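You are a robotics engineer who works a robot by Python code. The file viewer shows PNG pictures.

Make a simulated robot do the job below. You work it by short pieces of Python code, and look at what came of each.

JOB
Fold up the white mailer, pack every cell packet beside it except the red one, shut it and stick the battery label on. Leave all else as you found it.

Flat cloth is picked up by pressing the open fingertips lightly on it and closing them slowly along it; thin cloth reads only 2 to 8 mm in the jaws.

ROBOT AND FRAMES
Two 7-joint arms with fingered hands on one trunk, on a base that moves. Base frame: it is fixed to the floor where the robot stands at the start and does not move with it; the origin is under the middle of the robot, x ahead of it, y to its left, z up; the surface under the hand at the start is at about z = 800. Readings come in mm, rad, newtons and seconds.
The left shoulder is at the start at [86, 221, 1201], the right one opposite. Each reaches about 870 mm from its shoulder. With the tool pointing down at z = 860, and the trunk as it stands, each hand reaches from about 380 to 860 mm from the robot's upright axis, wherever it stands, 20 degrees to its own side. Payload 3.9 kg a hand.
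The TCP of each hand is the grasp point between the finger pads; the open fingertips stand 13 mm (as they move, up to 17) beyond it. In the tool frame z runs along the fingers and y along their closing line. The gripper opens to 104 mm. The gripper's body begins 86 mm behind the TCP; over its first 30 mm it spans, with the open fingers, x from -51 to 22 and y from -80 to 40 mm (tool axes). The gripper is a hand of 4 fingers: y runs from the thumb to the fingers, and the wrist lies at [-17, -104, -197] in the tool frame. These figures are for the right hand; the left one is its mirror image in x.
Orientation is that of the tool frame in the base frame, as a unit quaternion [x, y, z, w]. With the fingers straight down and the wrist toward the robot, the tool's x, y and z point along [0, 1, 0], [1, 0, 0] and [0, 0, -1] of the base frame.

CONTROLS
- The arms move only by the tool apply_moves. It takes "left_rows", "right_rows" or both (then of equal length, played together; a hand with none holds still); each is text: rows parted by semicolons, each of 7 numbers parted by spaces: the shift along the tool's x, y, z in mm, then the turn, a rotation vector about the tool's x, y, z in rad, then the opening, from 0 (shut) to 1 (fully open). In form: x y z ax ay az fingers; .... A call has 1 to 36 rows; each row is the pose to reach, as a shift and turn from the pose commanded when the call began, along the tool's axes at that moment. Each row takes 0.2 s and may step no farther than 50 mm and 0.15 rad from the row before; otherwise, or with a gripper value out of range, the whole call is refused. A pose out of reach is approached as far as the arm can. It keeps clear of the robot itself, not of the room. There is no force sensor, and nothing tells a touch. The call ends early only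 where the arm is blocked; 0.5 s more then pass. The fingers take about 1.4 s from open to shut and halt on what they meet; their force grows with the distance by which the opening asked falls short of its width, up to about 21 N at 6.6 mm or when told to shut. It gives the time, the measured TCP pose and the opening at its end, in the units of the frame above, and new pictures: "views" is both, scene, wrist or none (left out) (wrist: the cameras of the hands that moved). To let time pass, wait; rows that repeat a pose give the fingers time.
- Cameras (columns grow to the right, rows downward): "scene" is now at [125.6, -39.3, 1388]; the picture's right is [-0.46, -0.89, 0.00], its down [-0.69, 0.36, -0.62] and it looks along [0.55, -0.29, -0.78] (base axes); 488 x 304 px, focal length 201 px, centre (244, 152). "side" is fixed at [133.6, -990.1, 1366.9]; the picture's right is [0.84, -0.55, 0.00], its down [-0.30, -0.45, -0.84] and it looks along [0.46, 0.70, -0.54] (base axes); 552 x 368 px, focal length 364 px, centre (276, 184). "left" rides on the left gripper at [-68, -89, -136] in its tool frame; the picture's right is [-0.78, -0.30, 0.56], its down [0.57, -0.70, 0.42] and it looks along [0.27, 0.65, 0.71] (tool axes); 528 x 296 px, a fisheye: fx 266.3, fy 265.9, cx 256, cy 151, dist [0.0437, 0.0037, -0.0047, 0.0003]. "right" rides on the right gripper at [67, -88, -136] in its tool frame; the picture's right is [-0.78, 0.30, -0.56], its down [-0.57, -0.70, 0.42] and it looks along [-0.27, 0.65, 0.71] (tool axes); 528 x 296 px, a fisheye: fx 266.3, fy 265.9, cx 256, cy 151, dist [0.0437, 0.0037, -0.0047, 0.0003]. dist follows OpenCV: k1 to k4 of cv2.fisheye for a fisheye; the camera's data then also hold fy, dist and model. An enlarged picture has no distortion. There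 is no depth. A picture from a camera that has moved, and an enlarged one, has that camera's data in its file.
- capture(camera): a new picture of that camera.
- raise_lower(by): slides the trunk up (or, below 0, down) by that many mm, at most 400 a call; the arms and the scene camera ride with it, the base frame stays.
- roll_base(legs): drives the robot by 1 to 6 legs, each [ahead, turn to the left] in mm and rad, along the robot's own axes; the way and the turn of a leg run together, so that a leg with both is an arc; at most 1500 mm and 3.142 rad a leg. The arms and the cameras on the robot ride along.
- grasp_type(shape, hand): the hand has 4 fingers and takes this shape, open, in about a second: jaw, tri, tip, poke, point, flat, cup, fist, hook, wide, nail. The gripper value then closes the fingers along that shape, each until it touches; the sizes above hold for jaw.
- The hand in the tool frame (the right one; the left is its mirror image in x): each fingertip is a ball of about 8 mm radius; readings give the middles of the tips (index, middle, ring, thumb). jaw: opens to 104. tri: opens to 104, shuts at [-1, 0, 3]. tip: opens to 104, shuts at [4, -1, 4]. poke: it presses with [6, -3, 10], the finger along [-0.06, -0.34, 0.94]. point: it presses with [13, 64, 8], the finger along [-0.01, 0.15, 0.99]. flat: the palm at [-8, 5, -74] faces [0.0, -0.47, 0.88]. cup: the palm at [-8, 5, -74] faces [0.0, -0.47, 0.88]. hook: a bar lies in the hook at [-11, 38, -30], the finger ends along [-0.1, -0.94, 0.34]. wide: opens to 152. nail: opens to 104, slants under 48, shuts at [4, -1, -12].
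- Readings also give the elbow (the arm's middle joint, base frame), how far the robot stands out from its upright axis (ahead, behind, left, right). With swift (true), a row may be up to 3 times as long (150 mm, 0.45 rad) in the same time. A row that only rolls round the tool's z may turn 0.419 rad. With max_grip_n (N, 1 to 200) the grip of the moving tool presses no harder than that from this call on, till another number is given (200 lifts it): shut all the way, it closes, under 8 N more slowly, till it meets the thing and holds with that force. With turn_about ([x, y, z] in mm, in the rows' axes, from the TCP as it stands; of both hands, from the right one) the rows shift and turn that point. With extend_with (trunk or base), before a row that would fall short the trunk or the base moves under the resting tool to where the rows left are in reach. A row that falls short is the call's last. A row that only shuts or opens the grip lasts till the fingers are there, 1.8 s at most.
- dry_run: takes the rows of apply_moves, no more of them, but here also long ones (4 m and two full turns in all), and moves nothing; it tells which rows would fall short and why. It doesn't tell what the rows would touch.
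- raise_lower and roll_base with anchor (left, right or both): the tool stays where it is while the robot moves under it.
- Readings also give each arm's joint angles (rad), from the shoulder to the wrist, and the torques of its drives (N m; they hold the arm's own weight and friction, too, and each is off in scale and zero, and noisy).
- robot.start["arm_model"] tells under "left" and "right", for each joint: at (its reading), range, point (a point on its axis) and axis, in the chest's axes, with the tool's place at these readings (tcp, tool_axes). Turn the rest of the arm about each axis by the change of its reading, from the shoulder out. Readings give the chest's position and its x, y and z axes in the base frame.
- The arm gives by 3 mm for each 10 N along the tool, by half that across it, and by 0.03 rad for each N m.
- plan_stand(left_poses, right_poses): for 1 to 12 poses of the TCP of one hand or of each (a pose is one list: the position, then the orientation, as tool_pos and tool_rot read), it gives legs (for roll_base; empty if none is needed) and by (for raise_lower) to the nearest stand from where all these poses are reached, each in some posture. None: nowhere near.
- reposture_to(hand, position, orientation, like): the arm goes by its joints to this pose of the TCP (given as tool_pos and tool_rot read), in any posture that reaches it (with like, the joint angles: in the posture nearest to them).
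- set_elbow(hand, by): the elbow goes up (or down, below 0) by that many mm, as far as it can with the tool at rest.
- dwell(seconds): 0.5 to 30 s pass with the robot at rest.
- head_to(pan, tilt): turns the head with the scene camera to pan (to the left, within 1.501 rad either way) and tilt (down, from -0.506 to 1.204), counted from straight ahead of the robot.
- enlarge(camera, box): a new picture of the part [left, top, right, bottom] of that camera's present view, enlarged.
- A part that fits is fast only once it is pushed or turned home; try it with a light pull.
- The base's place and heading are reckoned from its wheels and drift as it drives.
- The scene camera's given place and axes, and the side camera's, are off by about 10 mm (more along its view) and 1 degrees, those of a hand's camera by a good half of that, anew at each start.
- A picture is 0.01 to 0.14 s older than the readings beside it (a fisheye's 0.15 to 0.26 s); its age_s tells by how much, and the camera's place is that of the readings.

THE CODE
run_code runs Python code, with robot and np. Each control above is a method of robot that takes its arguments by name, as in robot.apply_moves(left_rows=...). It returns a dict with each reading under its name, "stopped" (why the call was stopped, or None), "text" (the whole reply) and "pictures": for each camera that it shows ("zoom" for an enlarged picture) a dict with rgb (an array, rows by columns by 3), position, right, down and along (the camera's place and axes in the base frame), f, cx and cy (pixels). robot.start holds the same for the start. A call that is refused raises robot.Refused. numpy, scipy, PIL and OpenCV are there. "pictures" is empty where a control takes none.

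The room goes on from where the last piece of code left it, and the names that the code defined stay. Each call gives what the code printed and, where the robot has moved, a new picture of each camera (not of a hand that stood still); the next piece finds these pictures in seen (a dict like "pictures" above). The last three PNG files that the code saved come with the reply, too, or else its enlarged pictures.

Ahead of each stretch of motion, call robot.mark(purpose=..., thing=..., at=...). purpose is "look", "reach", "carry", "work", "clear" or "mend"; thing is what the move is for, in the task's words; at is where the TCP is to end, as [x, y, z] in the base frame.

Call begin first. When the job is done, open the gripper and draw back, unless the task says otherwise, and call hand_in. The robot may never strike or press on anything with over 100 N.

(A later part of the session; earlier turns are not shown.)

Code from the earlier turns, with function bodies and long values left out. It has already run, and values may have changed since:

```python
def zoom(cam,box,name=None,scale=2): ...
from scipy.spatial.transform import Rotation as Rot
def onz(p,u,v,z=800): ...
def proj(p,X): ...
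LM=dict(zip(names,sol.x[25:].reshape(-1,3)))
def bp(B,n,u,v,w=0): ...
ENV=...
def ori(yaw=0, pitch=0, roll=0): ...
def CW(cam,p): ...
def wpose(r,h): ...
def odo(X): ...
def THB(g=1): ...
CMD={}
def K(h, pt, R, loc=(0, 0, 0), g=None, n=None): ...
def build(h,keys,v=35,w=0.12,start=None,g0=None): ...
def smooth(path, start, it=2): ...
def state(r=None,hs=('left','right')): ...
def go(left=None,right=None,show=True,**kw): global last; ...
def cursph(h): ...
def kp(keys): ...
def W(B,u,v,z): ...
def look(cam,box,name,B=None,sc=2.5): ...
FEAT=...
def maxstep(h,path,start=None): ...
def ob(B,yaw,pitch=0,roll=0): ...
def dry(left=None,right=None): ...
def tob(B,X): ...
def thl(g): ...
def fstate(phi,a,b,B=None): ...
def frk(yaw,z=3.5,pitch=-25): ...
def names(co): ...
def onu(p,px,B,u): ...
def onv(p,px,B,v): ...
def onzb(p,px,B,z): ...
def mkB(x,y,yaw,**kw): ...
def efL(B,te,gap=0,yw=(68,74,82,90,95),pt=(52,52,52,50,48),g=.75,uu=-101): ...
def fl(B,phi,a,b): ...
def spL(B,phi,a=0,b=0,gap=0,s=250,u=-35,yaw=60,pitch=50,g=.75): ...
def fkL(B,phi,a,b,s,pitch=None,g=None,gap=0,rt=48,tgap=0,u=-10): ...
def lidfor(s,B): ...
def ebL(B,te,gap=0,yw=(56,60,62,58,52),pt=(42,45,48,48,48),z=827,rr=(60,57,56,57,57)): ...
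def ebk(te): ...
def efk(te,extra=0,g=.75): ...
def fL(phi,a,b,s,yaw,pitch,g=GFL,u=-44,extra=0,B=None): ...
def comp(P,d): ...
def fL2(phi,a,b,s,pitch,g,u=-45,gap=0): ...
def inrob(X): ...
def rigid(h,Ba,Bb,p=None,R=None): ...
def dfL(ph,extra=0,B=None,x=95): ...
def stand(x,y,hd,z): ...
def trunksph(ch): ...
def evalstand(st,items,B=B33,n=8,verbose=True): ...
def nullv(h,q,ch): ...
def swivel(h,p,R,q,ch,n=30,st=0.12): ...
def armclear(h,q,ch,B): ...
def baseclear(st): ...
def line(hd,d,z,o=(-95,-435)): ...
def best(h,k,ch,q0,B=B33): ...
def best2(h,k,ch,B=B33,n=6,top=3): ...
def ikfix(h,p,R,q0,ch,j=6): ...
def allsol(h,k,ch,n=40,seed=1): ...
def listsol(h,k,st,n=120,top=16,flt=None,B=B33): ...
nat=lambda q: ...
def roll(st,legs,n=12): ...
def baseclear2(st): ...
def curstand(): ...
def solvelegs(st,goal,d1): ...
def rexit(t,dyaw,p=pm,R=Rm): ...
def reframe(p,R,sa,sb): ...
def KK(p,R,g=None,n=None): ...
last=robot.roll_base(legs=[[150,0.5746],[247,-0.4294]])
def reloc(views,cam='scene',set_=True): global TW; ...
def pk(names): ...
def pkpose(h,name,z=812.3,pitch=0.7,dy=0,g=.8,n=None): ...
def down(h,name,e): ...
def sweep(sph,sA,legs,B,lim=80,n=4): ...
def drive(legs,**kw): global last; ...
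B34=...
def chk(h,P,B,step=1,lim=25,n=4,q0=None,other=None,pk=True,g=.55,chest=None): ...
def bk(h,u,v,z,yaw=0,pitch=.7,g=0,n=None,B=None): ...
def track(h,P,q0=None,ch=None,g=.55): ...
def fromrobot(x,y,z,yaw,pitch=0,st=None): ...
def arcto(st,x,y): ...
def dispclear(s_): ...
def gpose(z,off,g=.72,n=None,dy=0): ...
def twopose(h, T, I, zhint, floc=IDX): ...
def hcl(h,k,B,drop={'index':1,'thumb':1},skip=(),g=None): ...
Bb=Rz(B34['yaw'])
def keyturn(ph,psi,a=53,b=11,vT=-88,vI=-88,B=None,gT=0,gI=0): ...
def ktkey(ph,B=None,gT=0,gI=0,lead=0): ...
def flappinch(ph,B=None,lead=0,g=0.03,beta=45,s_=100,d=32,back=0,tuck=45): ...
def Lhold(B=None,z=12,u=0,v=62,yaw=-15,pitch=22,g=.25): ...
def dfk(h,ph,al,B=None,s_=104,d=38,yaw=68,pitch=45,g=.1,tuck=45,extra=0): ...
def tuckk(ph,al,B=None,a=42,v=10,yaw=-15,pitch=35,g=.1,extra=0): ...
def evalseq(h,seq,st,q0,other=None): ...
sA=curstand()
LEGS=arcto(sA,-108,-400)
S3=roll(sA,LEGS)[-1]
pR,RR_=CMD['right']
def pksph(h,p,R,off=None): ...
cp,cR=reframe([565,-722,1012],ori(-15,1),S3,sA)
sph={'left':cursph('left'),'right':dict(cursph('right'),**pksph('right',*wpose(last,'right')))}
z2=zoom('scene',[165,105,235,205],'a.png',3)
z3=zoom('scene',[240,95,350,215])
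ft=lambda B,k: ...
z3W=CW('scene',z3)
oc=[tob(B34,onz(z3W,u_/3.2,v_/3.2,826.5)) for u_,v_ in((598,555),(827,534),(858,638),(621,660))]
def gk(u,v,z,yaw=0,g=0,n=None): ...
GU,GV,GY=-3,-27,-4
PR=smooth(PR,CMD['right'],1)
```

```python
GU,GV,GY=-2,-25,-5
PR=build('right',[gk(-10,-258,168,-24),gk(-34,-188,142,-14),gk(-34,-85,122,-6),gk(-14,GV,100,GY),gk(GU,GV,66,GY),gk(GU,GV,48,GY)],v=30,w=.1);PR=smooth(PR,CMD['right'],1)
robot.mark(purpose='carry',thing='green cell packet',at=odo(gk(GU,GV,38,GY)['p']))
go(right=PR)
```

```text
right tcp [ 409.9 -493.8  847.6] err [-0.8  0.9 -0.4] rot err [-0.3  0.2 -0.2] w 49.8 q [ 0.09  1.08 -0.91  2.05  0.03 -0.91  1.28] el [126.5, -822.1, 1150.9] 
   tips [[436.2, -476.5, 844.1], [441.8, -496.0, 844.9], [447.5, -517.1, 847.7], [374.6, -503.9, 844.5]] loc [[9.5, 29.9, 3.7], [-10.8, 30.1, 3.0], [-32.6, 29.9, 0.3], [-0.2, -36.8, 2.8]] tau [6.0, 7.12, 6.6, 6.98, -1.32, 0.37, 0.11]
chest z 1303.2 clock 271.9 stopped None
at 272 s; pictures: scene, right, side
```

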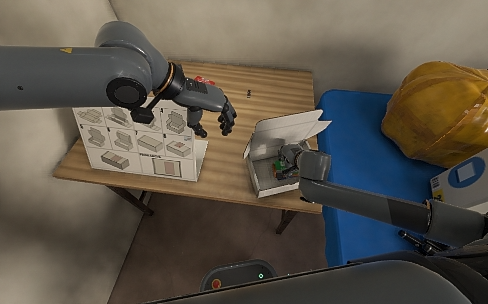

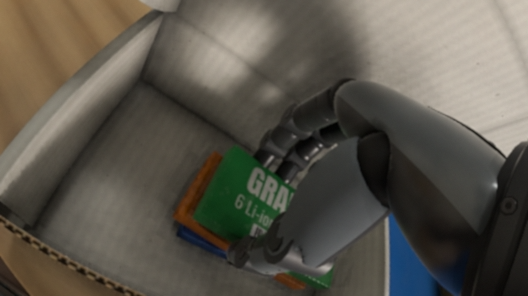

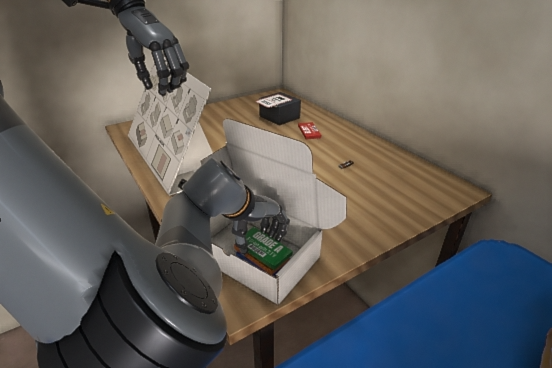

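```python
go(right=comp(kp([gk(GU,GV,41,GY),gk(GU,GV,38,GY),gk(GU,GV,38,GY,g=.66)]),[.8,-.9,.4]))
for ph in (0,15,30,45,60,80,100):
    o=[]
    for dv in (14,20,26):
        for psi in range(-4,36,2):
            k,Bx=keyturn(ph,psi,a=52,b=11+.14*ph,vT=-86+dv,vI=-86,B=B34);c=hcl('right',k,Bx);o.append((min(c.values()),dv,psi,k,c))
    print(ph,[(dv,max([a for a in o if a[1]==dv],key=lambda a:a[0])[2],round(max(a[0] for a in o if a[1]==dv),1)) for dv in (14,20,26)])
```

```text
right tcp [ 410.6 -496.4  837.2] err [-0.9 -0.9 -1.2] rot err [-0.2  0.1 -0.2] w 68.6 q [ 0.08  1.06 -0.92  2.01  0.01 -0.89  1.29] el [124.5, -817.9, 1143.3] 
   tips [[446.8, -475.3, 834.1], [453.6, -495.9, 834.2], [460.0, -516.3, 838.2], [370.3, -508.0, 833.2]] loc [[10.6, 40.5, 3.5], [-11.1, 41.5, 3.4], [-32.5, 42.2, -0.5], [-0.2, -42.0, 3.6]] tau [6.07, 6.57, 6.18, 6.49, -1.11, 0.29, 0.07]
chest z 1303.1 clock 273.6 stopped None
0 [(14, 2, np.float64(0.3)), (20, 4, np.float64(0.2)), (26, 4, np.float64(0.2))]
15 [(14, 4, np.float64(0.3)), (20, 4, np.float64(0.3)), (26, 6, np.float64(0.3))]
30 [(14, 6, np.float64(0.2)), (20, 6, np.float64(0.3)), (26, 6, np.float64(0.5))]
45 [(14, 10, np.float64(0.1)), (20, 10, np.float64(0.3)), (26, 8, np.float64(0.7))]
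60 [(14, 14, np.float64(0.1)), (20, 12, np.float64(0.5)), (26, 10, np.float64(0.8))]
80 [(14, 22, np.float64(-0.2)), (20, 20, np.float64(0.4)), (26, 16, np.float64(0.9))]
100 [(14, 34, np.float64(-1.4)), (20, 32, np.float64(-0.1)), (26, 26, np.float64(0.8))]
at 274 s; pictures: scene, right, side
```

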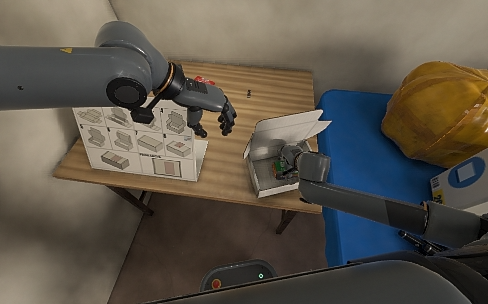

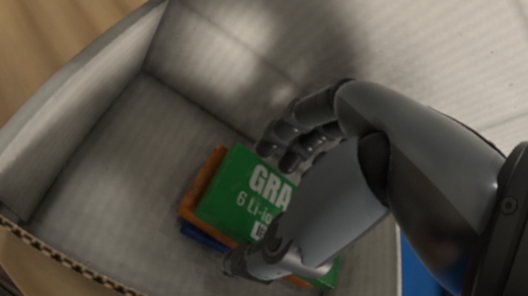

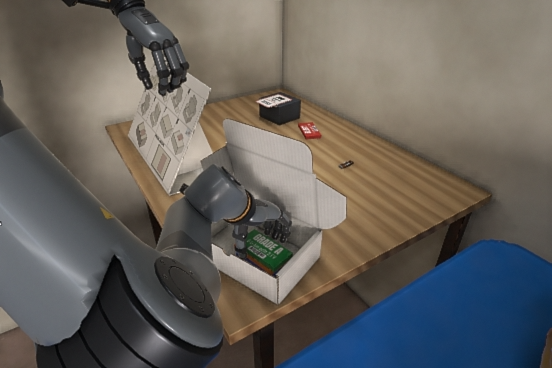

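```python
def ktkey(ph,B=None,gT=0,gI=0,back=0,dv=24):
    k,Bx=keyturn(ph,float(np.interp(ph,[0,30,60,80,100,115],[4,6,11,17,26,30])),a=52,b=11+.14*ph,vT=-86+dv,vI=-86,B=B,gT=gT,gI=gI)
    k['p']=k['p']-k['R'][:,2]*back;return k,Bx
def nn(k,**kw): return dict(k,n=None,**kw)
pre=nn(ktkey(0,gT=7,gI=7,back=70)[0]);print(tob(B34,pre['p']).round(),Rot.from_matrix(CMD['right'][1].T@pre['R']).magnitude(),(Bb.T@pre['R']).round(2))
from scipy.spatial.transform import Slerp
def mixR(A,Bm,t): return A@Rot.from_rotvec(Rot.from_matrix(A.T@Bm).as_rotvec()*t).as_matrix()
R_a=ob(B34,0,.7)
PR=build('right',[gk(GU-2,GV,62,GY,g=.66,n=1),gk(-18,GV-6,108,0,g=.66),KK(W(B34,-38,-80,150),mixR(R_a,pre['R'],.15),.62),KK(W(B34,-30,-150,225),mixR(R_a,pre['R'],.55),.6),KK(W(B34,15,-165,275),mixR(R_a,pre['R'],.88),.6),pre],v=36,w=.125)
PR=PR[:1]+smooth(PR[1:],PR[0][:2],1)
qRe=chk('right',PR,B34,lim=30);tr=track('right',PR);tr+=[tr[-1]]*30
def Lhold(B=None,z=12,u=2,v=62,yaw=-20,pitch=14,g=.06,n=None): return K('left',W(B or B34,u,v,z),ob(B or B34,yaw,pitch),THB(g),g=g,n=n)
PL=build('left',[KK(W(B34,-62,150,265),ob(B34,-68,4),.2),KK(W(B34,-62,85,165),ob(B34,-40,10),.1),Lhold(z=100,u=-18,v=64),Lhold(z=60,u=-2),Lhold(z=24)],v=22,w=.08);PL=smooth(PL,CMD['left'],1)
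print(len(PR),len(PL));qLe=chk('left',PL+kp([Lhold()]),B34,lim=40,other=tr)
```

```text
[  47. -141.  264.] 2.1249026201948107 [[ 0.92 -0.39 -0.03]
 [-0.11 -0.33  0.94]
 [-0.38 -0.86 -0.35]]
0 [ 1. -7. 62.] [ 0.1  1.1 -0.9  2.1  0.1 -0.9  1.3]  ring/lid:14 index/lid:14 mid/lid:16 thumb/front:22
1 [ -7. -10.  85.] [ 0.1  1.2 -0.9  2.2  0.1 -0.9  1.2]  ring/lid:16 index/lid:18 mid/lid:19 thumb/front:21
2 [-15. -18. 106.] [ 0.   1.3 -0.8  2.3  0.2 -0.9  1.2]  ring/lid:18 index/lid:21 mid/lid:22 thumb/front:28
3 [-23. -35. 122.] [ 0.   1.4 -0.8  2.3  0.3 -0.9  1.3]  ring/lid:24 index/lid:24 mid/lid:26
4 [-30. -58. 136.] [ 0.   1.5 -0.7  2.3  0.5 -0.9  1.3]  index/lid:28
5 [-36. -77. 149.] [-0.   1.6 -0.6  2.3  0.6 -0.9  1.3]  
6 [-37. -89. 159.] [ 0.   1.6 -0.6  2.3  0.8 -0.9  1.3]  index/tuck:28 palm/tuck:28 index/lid:29 index/dustR:29
7 [-36. -98. 169.] [ 0.   1.7 -0.5  2.3  1.  -0.9  1.3]  index/tuck:26 index/dustR:27 index/lid:27 palm/tuck:27
8 [ -35. -106.  178.] [ 0.1  1.7 -0.5  2.3  1.1 -1.   1.3]  index/dustR:27
9 [ -34. -115.  188.] [ 0.1  1.7 -0.5  2.2  1.3 -1.   1.3]  index/dustR:28
10 [ -33. -124.  197.] [ 0.1  1.7 -0.5  2.2  1.4 -1.1  1.3]  
11 [ -32. -132.  206.] [ 0.2  1.7 -0.5  2.1  1.5 -1.2  1.3]  
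12 [ -31. -141.  216.] [ 0.2  1.7 -0.4  2.1  1.6 -1.2  1.3]  
13 [ -28. -148.  225.] [ 0.3  1.6 -0.5  2.   1.7 -1.3  1.4]  
14 [ -22. -152.  233.] [ 0.3  1.6 -0.5  1.9  1.7 -1.4  1.4]  
15 [ -15. -155.  242.] [ 0.4  1.6 -0.5  1.9  1.8 -1.5  1.5]  
16 [  -8. -157.  250.] [ 0.5  1.5 -0.5  1.8  1.8 -1.6  1.5]  
17 [   0. -160.  258.] [ 0.5  1.5 -0.6  1.7  1.9 -1.6  1.6]  
18 [   8. -163.  267.] [ 0.6  1.5 -0.6  1.6  2.  -1.7  1.7]  
19 [  16. -162.  272.] [ 0.7  1.5 -0.7  1.5  2.  -1.7  1.7]  
20 [  26. -157.  271.] [ 0.7  1.4 -0.7  1.5  2.  -1.7  1.8]  
21 [  36. -149.  268.] [ 0.8  1.4 -0.8  1.4  2.1 -1.7  1.8]  
22 [  47. -141.  264.] [ 0.8  1.4 -0.8  1.4  2.1 -1.7  1.9]  index/dustR:26
23 22
0 [-17. 212. 319.] [ 1.6  1.2 -1.5  2.4  1.6 -0.7  0.1]  
1 [-26. 200. 308.] [ 1.6  1.2 -1.6  2.4  1.4 -0.6  0.3]  
2 [-35. 187. 298.] [ 1.5  1.1 -1.6  2.4  1.2 -0.6  0.5]  
3 [-44. 175. 287.] [ 1.5  1.1 -1.6  2.4  1.  -0.7  0.7]  
4 [-53. 162. 276.] [ 1.4  1.  -1.5  2.4  0.9 -0.8  0.8]  
5 [-60. 151. 264.] [ 1.3  1.  -1.5  2.4  0.7 -0.8  0.9]  
6 [-62. 141. 251.] [ 1.2  0.9 -1.5  2.4  0.6 -0.9  1. ]  
7 [-62. 131. 236.] [ 1.2  0.8 -1.5  2.3  0.5 -1.   1.1]  
8 [-62. 122. 222.] [ 1.1  0.8 -1.5  2.3  0.4 -1.   1.2]  
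9 [-62. 113. 208.] [ 1.1  0.7 -1.5  2.3  0.3 -1.1  1.2]  
10 [-62. 104. 194.] [ 1.   0.6 -1.6  2.2  0.2 -1.2  1.3]  
11 [-62.  94. 179.] [ 0.9  0.5 -1.6  2.1  0.1 -1.2  1.3]  
12 [-59.  86. 166.] [ 0.9  0.5 -1.6  2.1  0.  -1.2  1.4]  
13 [-51.  80. 153.] [ 0.9  0.4 -1.6  2.  -0.  -1.3  1.4]  
14 [-40.  75. 141.] [ 0.8  0.4 -1.5  1.9 -0.1 -1.3  1.4]  ring/dustL:38
15 [-29.  70. 129.] [ 0.8  0.3 -1.5  1.8 -0.1 -1.3  1.5]  ring/dustL:34 palm/dustL:39 ring/lid:40
16 [-19.  65. 117.] [ 0.7  0.3 -1.5  1.8 -0.2 -1.3  1.5]  ring/dustL:31 palm/dustL:31 ring/lid:34 ring/tuck:39
17 [ -9.  61. 103.] [ 0.7  0.2 -1.5  1.7 -0.2 -1.3  1.5]  palm/dustL:27 ring/lid:28 ring/dustL:29 ring/brL:33
18 [ 0. 59. 85.] [ 0.7  0.2 -1.5  1.6 -0.2 -1.3  1.5]  ring/brL:22 ring/inL:22 ring/lid:24 palm/dustL:26
19 [ 7. 59. 66.] [ 0.7  0.2 -1.5  1.5 -0.3 -1.2  1.6]  ring/inL:19 ring/brL:20 ring/lid:21 ring/earBL:21
20 [10. 58. 47.] [ 0.6  0.2 -1.5  1.4 -0.3 -1.2  1.6]  ring/inL:19 ring/brL:21 ring/lid:21 ring/earBL:22
21 [12. 58. 29.] [ 0.6  0.1 -1.5  1.4 -0.3 -1.1  1.6]  thumb/base:12 thumb/table:15 index/base:17 mid/base:17
22 [12. 58. 17.] [ 0.6  0.1 -1.5  1.3 -0.3 -1.1  1.6]  thumb/base:0 thumb/table:3 index/base:5 mid/base:5
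at 274 s; pictures: none, as the robot has not moved
```

```python
def Lhold(B=None,z=12,u=0,v=71,yaw=-18,pitch=8,g=.06,n=None): return K('left',W(B or B34,u,v,z),ob(B or B34,yaw,pitch),THB(g),g=g,n=n)
PL=build('left',[KK(W(B34,-62,150,265),ob(B34,-68,4),.2),KK(W(B34,-68,85,165),ob(B34,-40,8),.1),Lhold(z=100,u=-24,v=66),Lhold(z=60,u=-4),Lhold(z=24)],v=22,w=.08);PL=smooth(PL,CMD['left'],1)
qLe=chk('left',PL[12:]+kp([Lhold()]),B34,lim=25,other=tr[12:],step=2,q0=[.9,.5,-1.6,2.1,0,-1.2,1.4])
if dry(left=PL,right=PR):
    robot.mark(purpose='reach',thing='tuck flap of the white mailer',at=odo(pre['p']))
    go(left=PL,right=PR)
    p=look('scene',[240,95,350,215],'c.png',B34,3.2)
```

```text
0 [-65.  86. 166.] [ 0.9  0.5 -1.6  2.1  0.1 -1.3  1.4]  
2 [-46.  76. 141.] [ 0.8  0.4 -1.5  1.9  0.  -1.3  1.4]  
4 [-24.  67. 116.] [ 0.8  0.3 -1.5  1.8 -0.  -1.4  1.5]  
6 [-7. 64. 91.] [ 0.7  0.2 -1.5  1.6 -0.1 -1.3  1.5]  ring/brL:20 ring/inL:20 palm/dustL:23 ring/dustL:24
8 [ 5. 67. 63.] [ 0.7  0.2 -1.5  1.5 -0.1 -1.3  1.5]  ring/inL:10 ring/brL:11 ring/earBL:12 palm/dustL:16
10 [11. 68. 28.] [ 0.7  0.2 -1.5  1.4 -0.2 -1.2  1.5]  ring/inL:10 ring/brL:11 ring/earBL:12 thumb/base:12
11 [11. 68. 16.] [ 0.6  0.1 -1.5  1.4 -0.2 -1.1  1.5]  thumb/base:0 index/base:2 mid/base:2 thumb/table:3
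dry: every row is in reach
left tcp [ 392.4 -422.9  828.1] err [ 0.9 -1.1  0.1] rot err [ 0.1  0.2 -0.2] w 6.3 q [ 0.95  0.19 -1.75  1.45  0.07 -1.17  1.82] el [165.5, -113.0, 1130.6] 
   tips [[403.7, -429.9, 825.7], [403.4, -411.9, 825.2], [401.5, -393.1, 829.2], [380.9, -424.1, 823.4]] loc [[-7.6, 10.5, 3.8], [10.4, 11.0, 4.5], [29.3, 10.5, 0.4], [-0.7, -12.1, 3.1]] tau [12.19, -3.02, 6.76, 4.83, -1.2, -0.16, 0.29]
right tcp [ 499.2 -604.  1064.1] err [-0.7  0.1 -0.2] rot err [-0.1  0.1 -0. ] w 59.0 q [ 0.66  1.26 -0.56  1.37  1.99 -1.83  1.96] el [228.7, -807.2, 1256.9] 
   tips [[498.3, -614.8, 1027.7], [478.6, -619.4, 1035.5], [460.0, -627.5, 1044.4], [507.8, -584.4, 1095.7]] loc [[10.6, 36.3, 3.8], [-11.1, 36.6, 4.2], [-33.0, 37.2, 0.8], [0.2, -38.1, 2.7]] tau [11.5, 12.22, 8.28, 2.43, -0.15, -0.04, -0.02]
chest z 1303.7 clock 278.7 stopped None
at 279 s; pictures: scene, right, left, side, c.png
```

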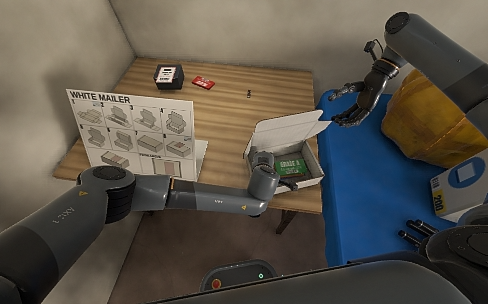

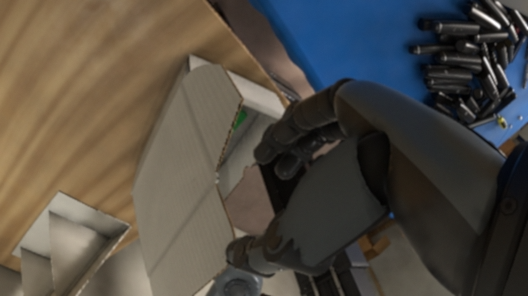

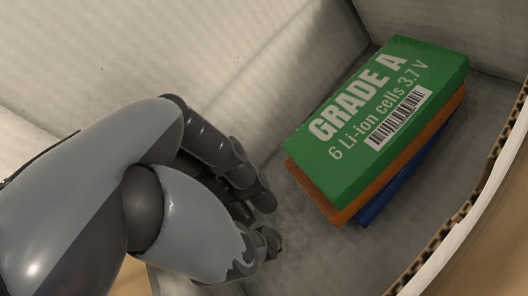

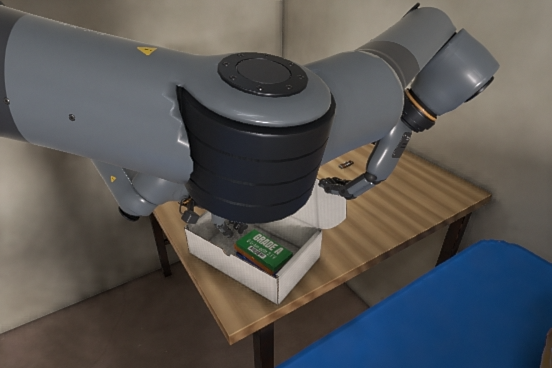

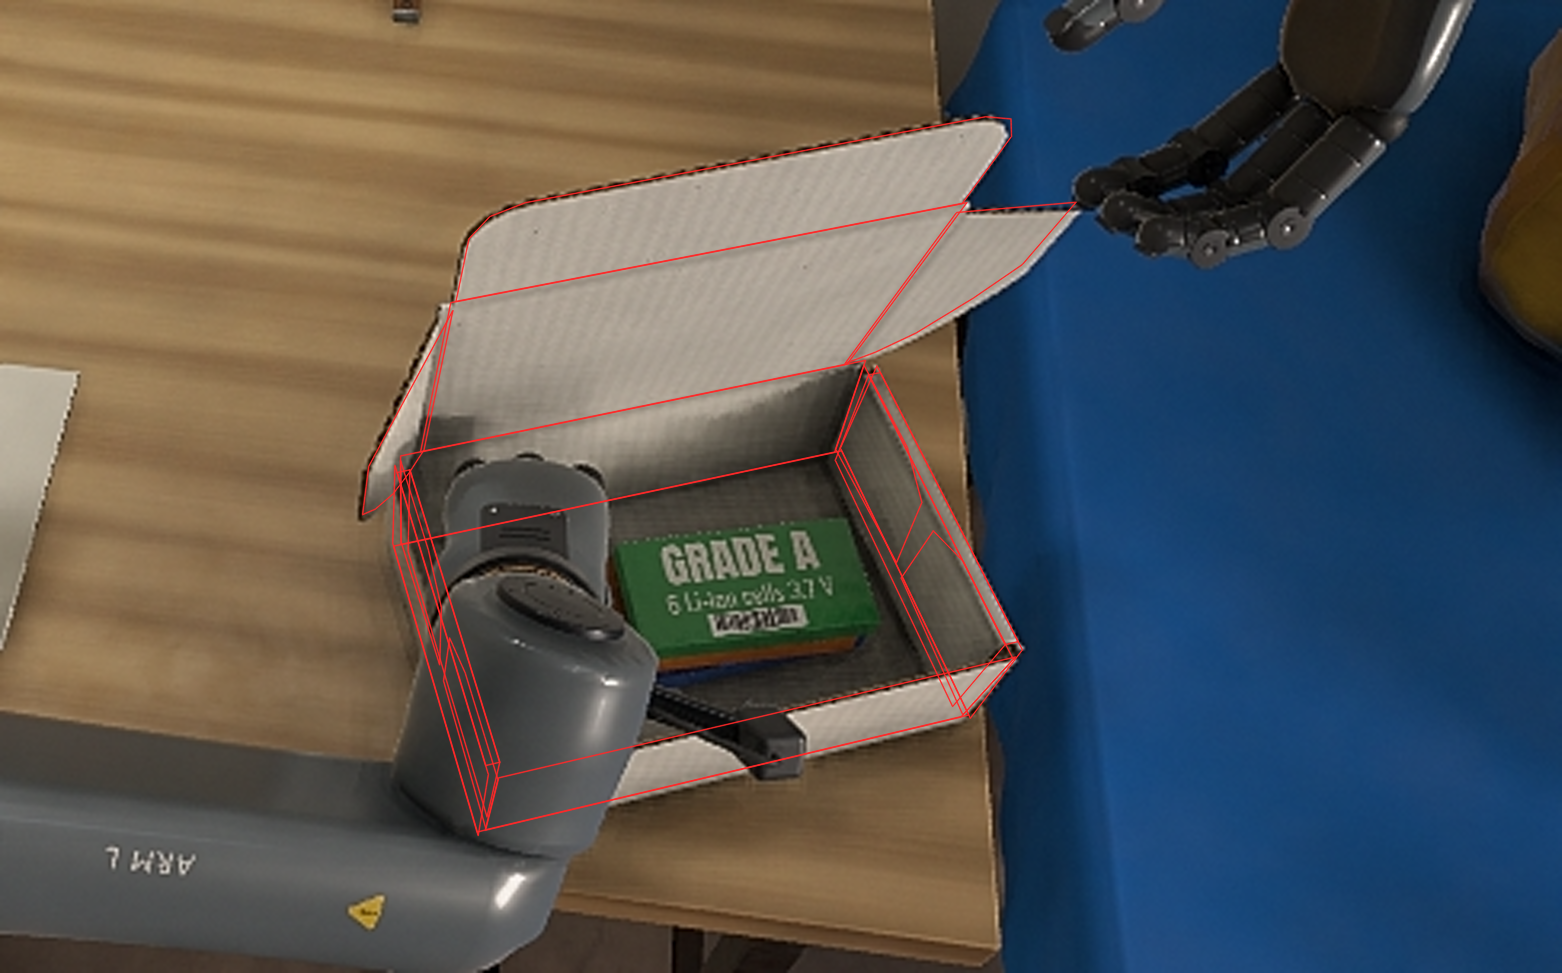

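```python
pr=look('right',[110,35,330,296],'a.png',B34,2.6)
```

```text
at 279 s; pictures: a.png
```

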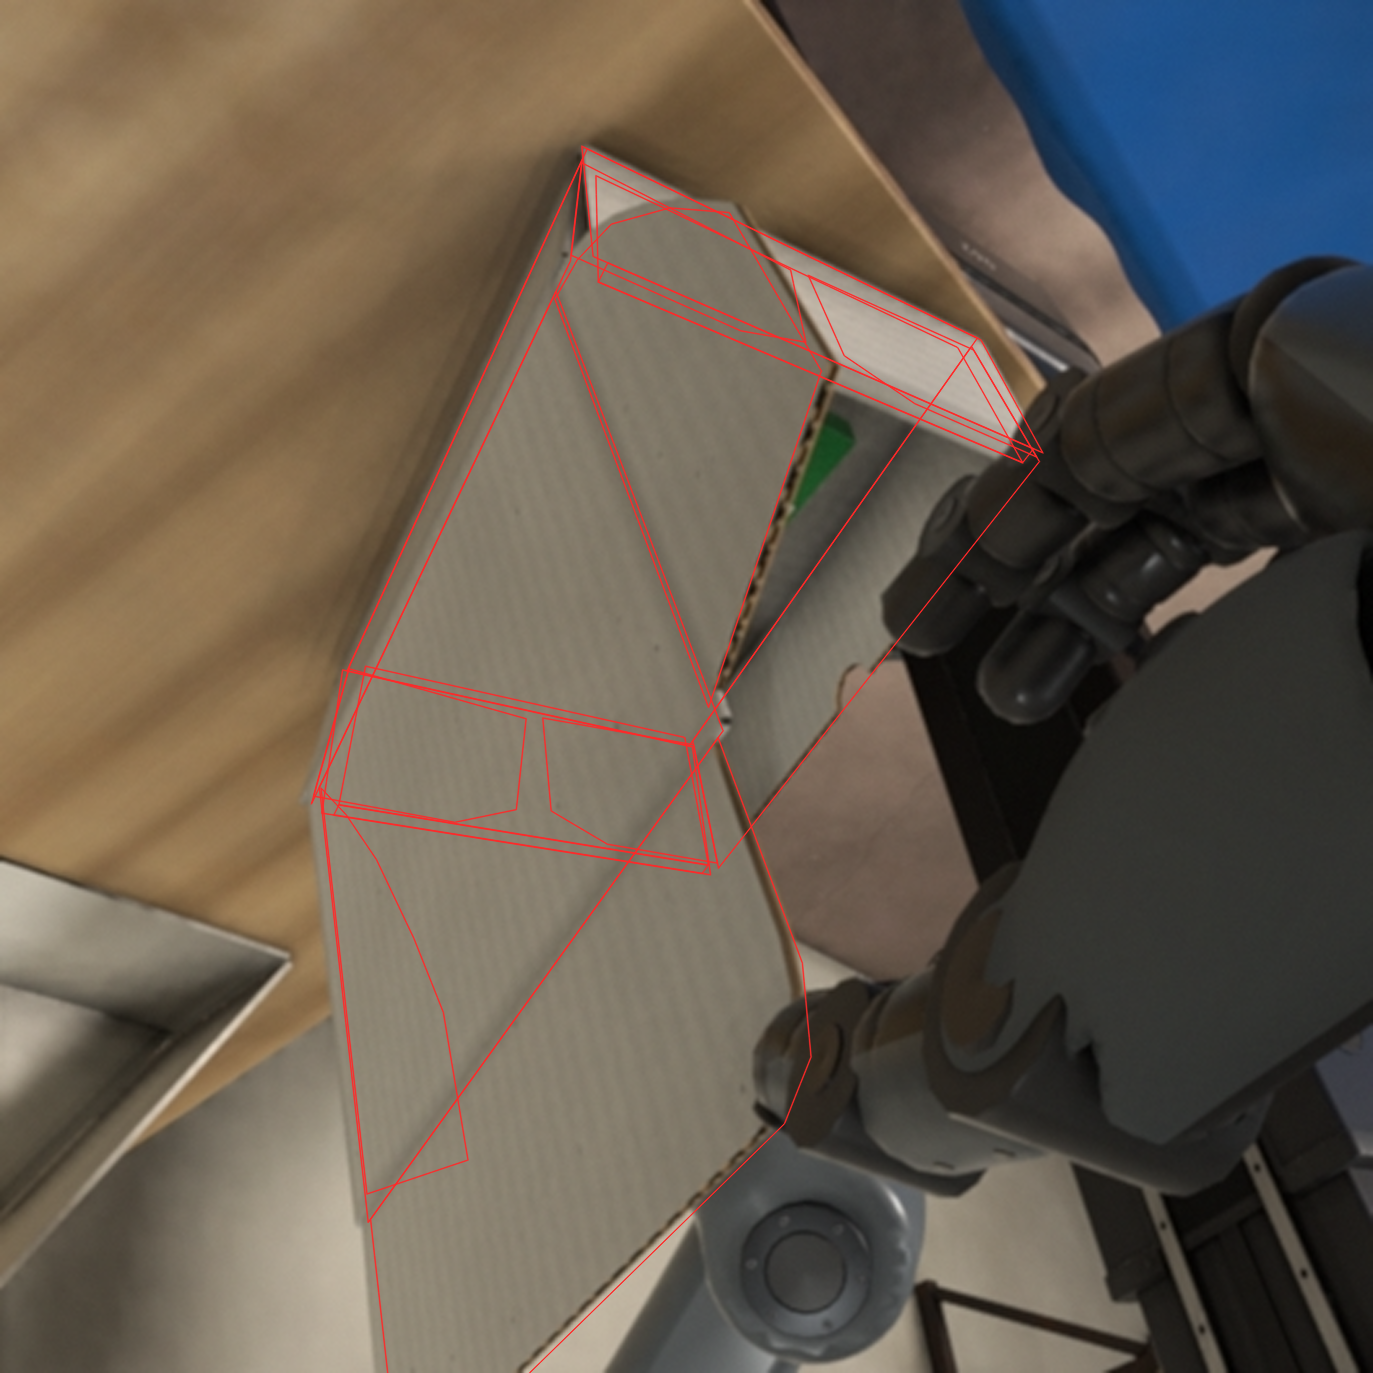

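```python
B34['dustR']=0
PR=kp([ktkey(0,gT=7,gI=7,back=b_)[0] for b_ in (48,26,8)]+[ktkey(0,gT=4,gI=4)[0],ktkey(0)[0]]+[ktkey(a)[0] for a in (7,14,21,28)])
PL=kp([Lhold(z=16),Lhold(z=11),Lhold(z=7),Lhold(z=5)])
chk('right',PR,B34,lim=6,step=1);print(maxstep('right',PR))
full=PR+kp([ktkey(a)[0] for a in range(35,106,7)]);chk('right',full[9:],[ktkey(a)[1] for a in range(35,106,7)],lim=30,other=cursph('left'),step=2,q0=[.3,1.3,-.3,1.7,1.9,-1.4,1.8],n=6)
if dry(right=full):
    robot.mark(purpose='work',thing='tuck flap of the white mailer',at=odo(ktkey(100)[0]['p']))
    go(left=PL,right=PR,max_grip_n=200)
    pr=look('right',[110,35,330,296],'a.png',ktkey(25)[1],2.2);p=look('scene',[240,85,350,205],'c.png',ktkey(25)[1],2.8)
```

```text
0 [  46. -121.  257.] [ 0.7  1.3 -0.6  1.4  2.  -1.8  2. ]  
1 [  45. -100.  249.] [ 0.7  1.3 -0.7  1.5  2.1 -1.7  2. ]  index/lid:5 index/dustR:6
2 [ 45. -83. 243.] [ 0.7  1.3 -0.7  1.5  2.1 -1.7  2. ]  index/lid:6
3 [ 45. -76. 240.] [ 0.7  1.4 -0.7  1.6  2.1 -1.6  2. ]  thumb/tuck:3 index/lid:4 index/dustR:4
4 [ 44. -76. 239.] [ 0.6  1.4 -0.7  1.7  2.  -1.4  2. ]  thumb/tuck:-1 index/lid:-0 index/dustR:0 index/tuck:5
5 [ 41. -76. 238.] [ 0.5  1.5 -0.6  1.8  2.  -1.3  1.9]  thumb/tuck:-7 index/lid:-0 index/dustR:0 index/tuck:6
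6 [ 38. -76. 236.] [ 0.4  1.5 -0.6  1.9  2.  -1.2  1.9]  thumb/tuck:-8 index/lid:-0 index/dustR:1
7 [ 35. -76. 234.] [ 0.3  1.6 -0.6  1.9  2.1 -1.   1.8]  thumb/tuck:-1 index/lid:-0 index/dustR:1
8 [ 32. -76. 232.] [ 0.2  1.6 -0.5  2.   2.1 -0.9  1.8]  index/lid:-0 index/dustR:1 thumb/tuck:6
(22.0, 0.11)
0 [ 29. -76. 229.] [-0.1  1.4 -0.1  2.   1.8 -0.9  1.8]  thumb/tuck:-1 index/lid:-0 index/dustR:1 index/tuck:9 mid/lid:20 mid/dustR:21
2 [ 25. -75. 223.] [-0.3  1.3  0.   2.1  1.7 -0.7  1.7]  thumb/tuck:-1 index/lid:-0 index/dustR:1 index/tuck:11 mid/lid:19 mid/dustR:21
4 [ 22. -75. 215.] [-0.4  1.2  0.   2.1  1.7 -0.6  1.6]  thumb/tuck:-1 index/lid:-0 index/dustR:1 index/tuck:12 mid/lid:17 mid/dustR:19
6 [ 21. -75. 208.] [-0.5  1.   0.1  2.1  1.7 -0.5  1.3]  thumb/tuck:-1 index/lid:-1 index/dustR:1 index/tuck:14 mid/lid:14 mid/dustR:17
8 [ 21. -74. 199.] [-0.5  0.6  0.2  2.   1.9 -0.6  0.9]  thumb/tuck:-1 index/lid:-1 index/dustR:1 mid/lid:10 index/tuck:14 mid/dustR:14
10 [ 24. -74. 192.] [-0.4  0.3  0.3  1.9  2.  -0.8  0.5]  thumb/tuck:-1 index/lid:-1 index/dustR:0 mid/lid:6 mid/dustR:11 index/tuck:13
dry: every row is in reach
left tcp [ 391.5 -423.5  817.6] err [-0.  -1.7  8.6] rot err [-0.2  0.  -0.2] w 7.1 q [ 0.93  0.18 -1.76  1.41  0.05 -1.14  1.82] el [165.9, -118.2, 1125.0] 
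   tips [[402.7, -430.6, 815.3], [402.5, -412.6, 814.6], [400.5, -393.7, 818.6], [380.6, -423.3, 813.5]] loc [[-7.6, 10.5, 3.8], [10.4, 11.0, 4.5], [29.3, 10.5, 0.4], [0.7, -11.3, 2.6]] tau [7.39, -2.03, 2.13, 2.52, 0.83, 0.55, 0.12]
right tcp [ 459.4 -549.7 1032.4] err [-3.3 -1.7  0.6] rot err [-0.1  0.6 -0.2] w 53.5 q [ 0.11  1.56 -0.34  1.98  1.99 -0.96  1.82] el [140.9, -865.1, 1294.0] 
   tips [[476.1, -554.1, 1002.8], [456.4, -556.8, 997.4], [436.2, -566.1, 993.5], [452.8, -536.1, 1065.4]] loc [[9.6, 32.8, 3.1], [-10.9, 33.8, 5.0], [-33.0, 35.1, 0.4], [2.7, -36.0, 3.0]] tau [8.17, 12.07, 9.6, 0.26, -1.01, 1.17, -0.23]
chest z 1303.8 clock 280.9 stopped None
at 281 s; pictures: scene, right, left, side, a.png, c.png
```

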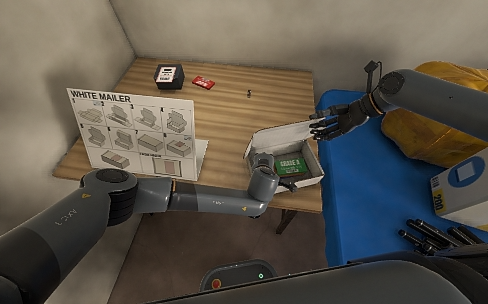

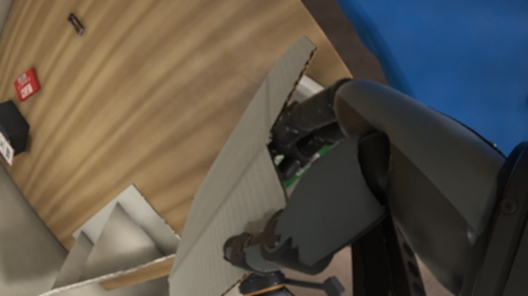

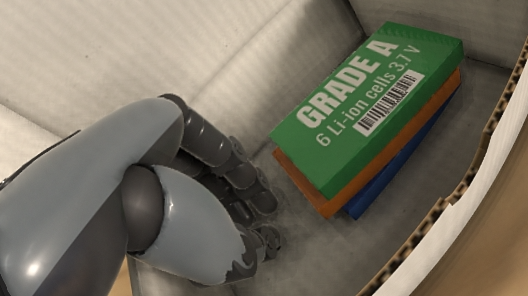

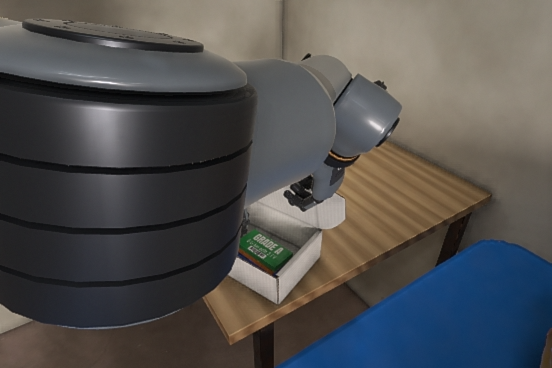

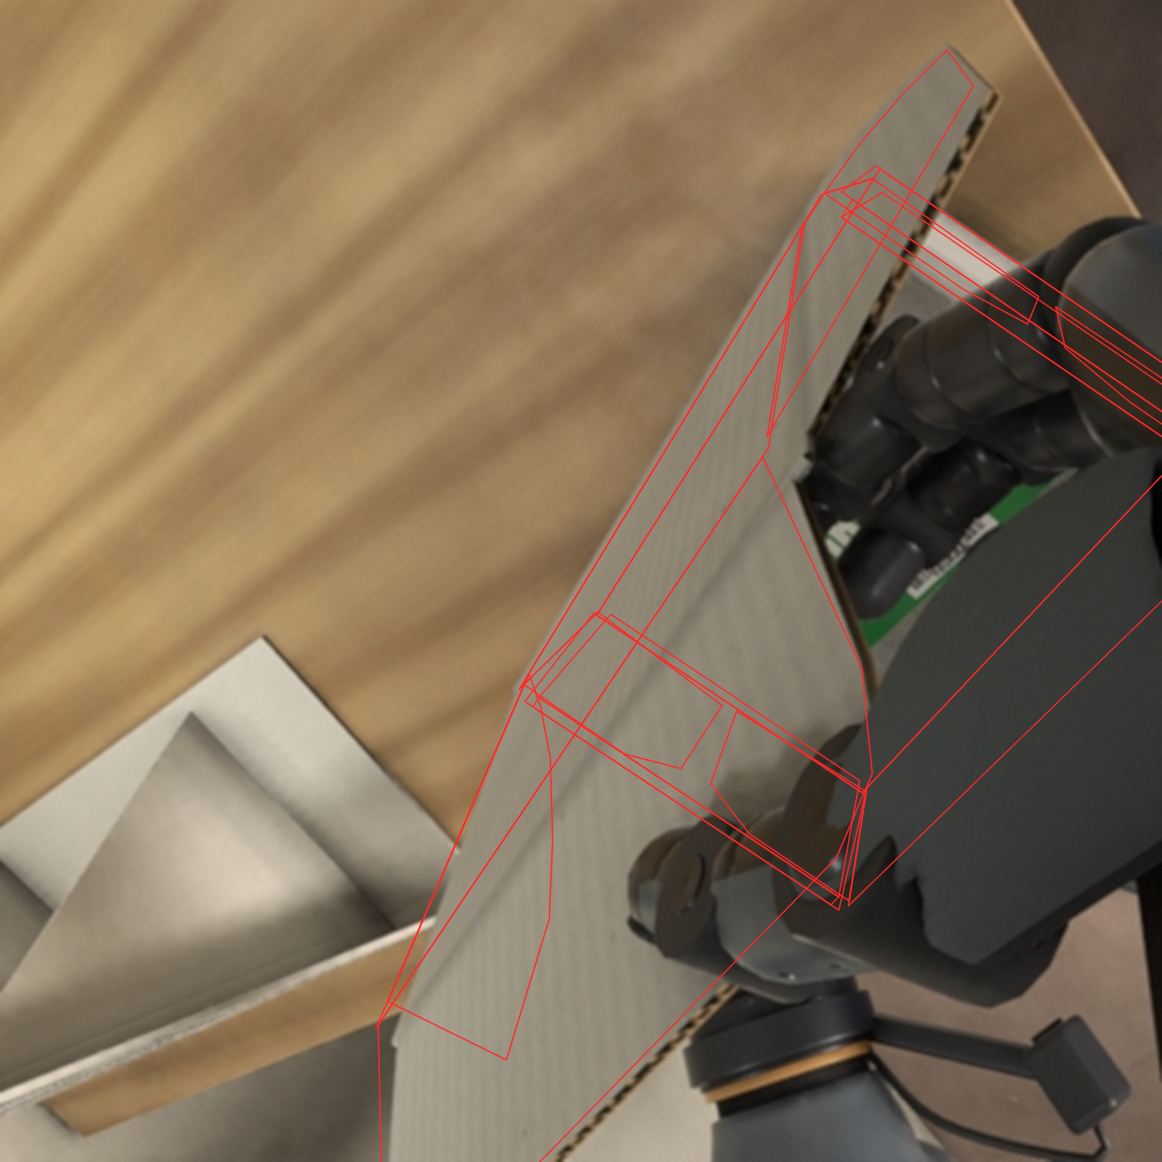

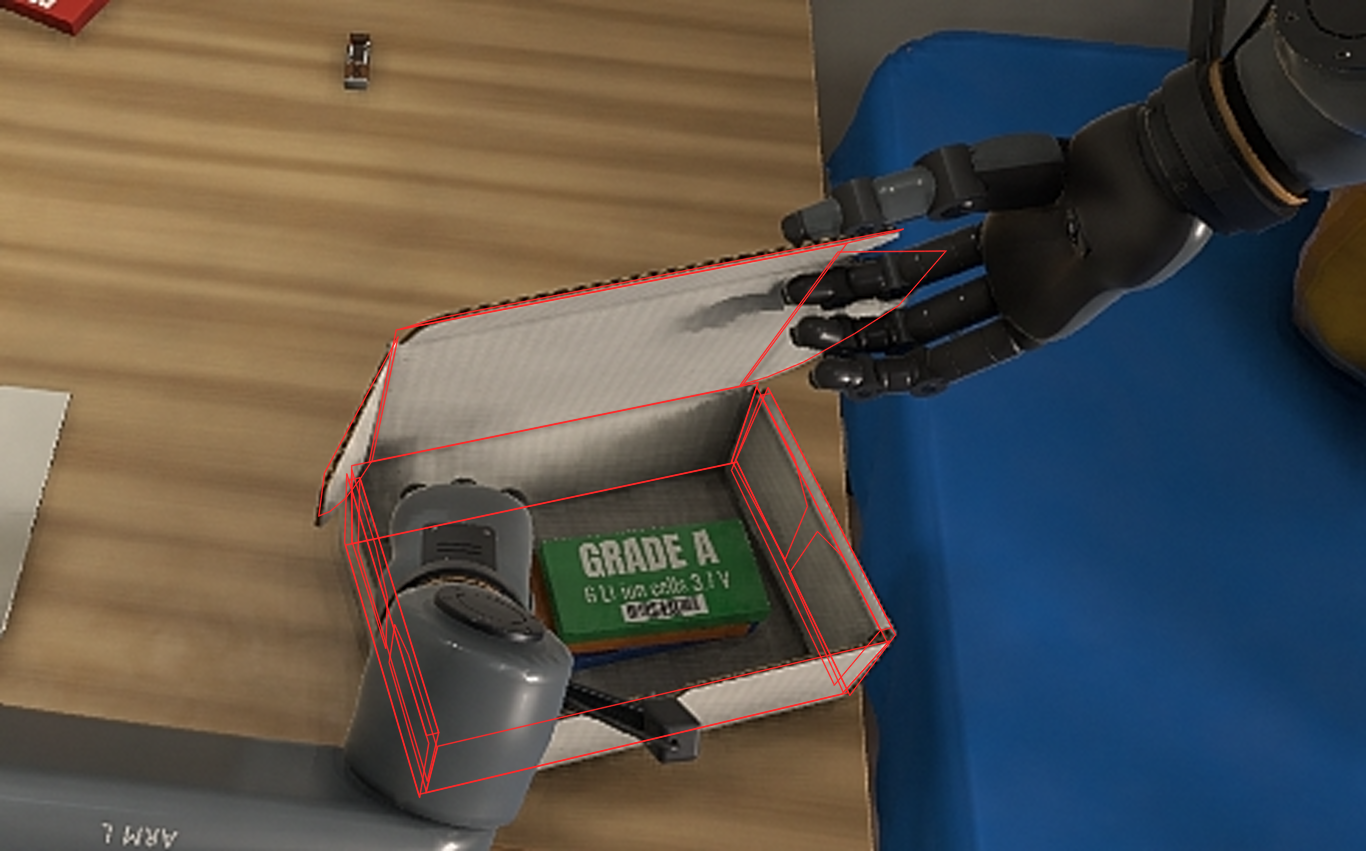

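```python
angs=[34,40,46,52,58,64,70,76,82,88,94,100]
PR=comp(kp([ktkey(a)[0] for a in angs]),[1.5,1,0]);print(maxstep('right',PR))
chk('right',PR,[ktkey(a)[1] for a in angs],lim=40,other=cursph('left'),step=3,n=8)
if dry(right=PR):
    go(left=kp([Lhold(z=6),Lhold(z=7)]),right=PR)
    pr=look('right',[90,0,350,296],'a.png',ktkey(95)[1],2.2);p=look('scene',[240,95,350,215],'c.png',ktkey(95)[1],2.8)
```

```text
(3.5, 0.108)
0 [ 32. -75. 229.] [ 0.   1.6 -0.3  2.   2.  -0.8  1.8]  index/lid:-2 index/dustR:-1 thumb/tuck:0 index/tuck:8 mid/lid:18 mid/dustR:20 mid/tuck:23 palm/dustR:39
3 [ 26. -75. 221.] [-0.3  1.5 -0.1  2.1  1.9 -0.5  1.6]  index/lid:-2 index/dustR:-1 thumb/tuck:-0 index/tuck:11 mid/lid:17 mid/dustR:19 mid/tuck:27 ring/lid:38
6 [ 23. -75. 212.] [-0.4  1.3 -0.   2.1  1.8 -0.4  1.4]  index/lid:-2 thumb/tuck:-1 index/dustR:-1 index/tuck:13 mid/lid:14 mid/dustR:17 mid/tuck:29 ring/lid:32
9 [ 23. -74. 201.] [-0.4  0.8  0.1  2.   1.9 -0.5  1. ]  index/lid:-2 thumb/tuck:-1 index/dustR:-1 mid/lid:9 mid/dustR:13 index/tuck:14 ring/lid:24 ring/dustR:27
11 [ 24. -74. 194.] [-0.4  0.4  0.2  1.9  2.  -0.7  0.6]  index/lid:-2 thumb/tuck:-2 index/dustR:-1 mid/lid:6 mid/dustR:11 index/tuck:14 ring/lid:16 ring/dustR:21
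dry: every row is in reach
left tcp [ 392.7 -424.1  817.7] err [ 1.2 -2.2  6.7] rot err [-0.5 -0.1 -0.2] w 8.9 q [ 0.93  0.18 -1.77  1.41  0.04 -1.14  1.84] el [161.1, -119.3, 1130.5] 
   tips [[404.0, -431.2, 815.5], [403.7, -413.1, 814.7], [401.7, -394.3, 818.5], [381.1, -424.5, 813.8]] loc [[-7.6, 10.5, 3.8], [10.4, 11.0, 4.5], [29.3, 10.5, 0.4], [0.1, -12.0, 2.2]] tau [7.49, -3.06, 2.43, 3.74, 0.61, 0.42, 0.09]
right tcp [ 452.2 -550.9  994.6] err [-2.5 -2.   0.2] rot err [-0.3 -0.3  0. ] w 37.2 q [-0.43  0.55  0.16  1.89  2.16 -0.58  0.52] el [-26.2, -763.3, 1078.7] 
   tips [[478.2, -552.9, 991.7], [473.2, -545.4, 973.9], [463.7, -540.7, 956.4], [426.3, -546.5, 1010.1]] loc [[8.4, 24.7, 2.9], [-11.4, 27.5, 3.9], [-31.7, 26.3, 1.5], [1.6, -30.3, 2.9]] tau [2.13, 6.5, 4.57, 6.53, 0.1, 0.3, -0.18]
chest z 1304.1 clock 283.8 stopped None
at 284 s; pictures: scene, right, side, a.png, c.png
```

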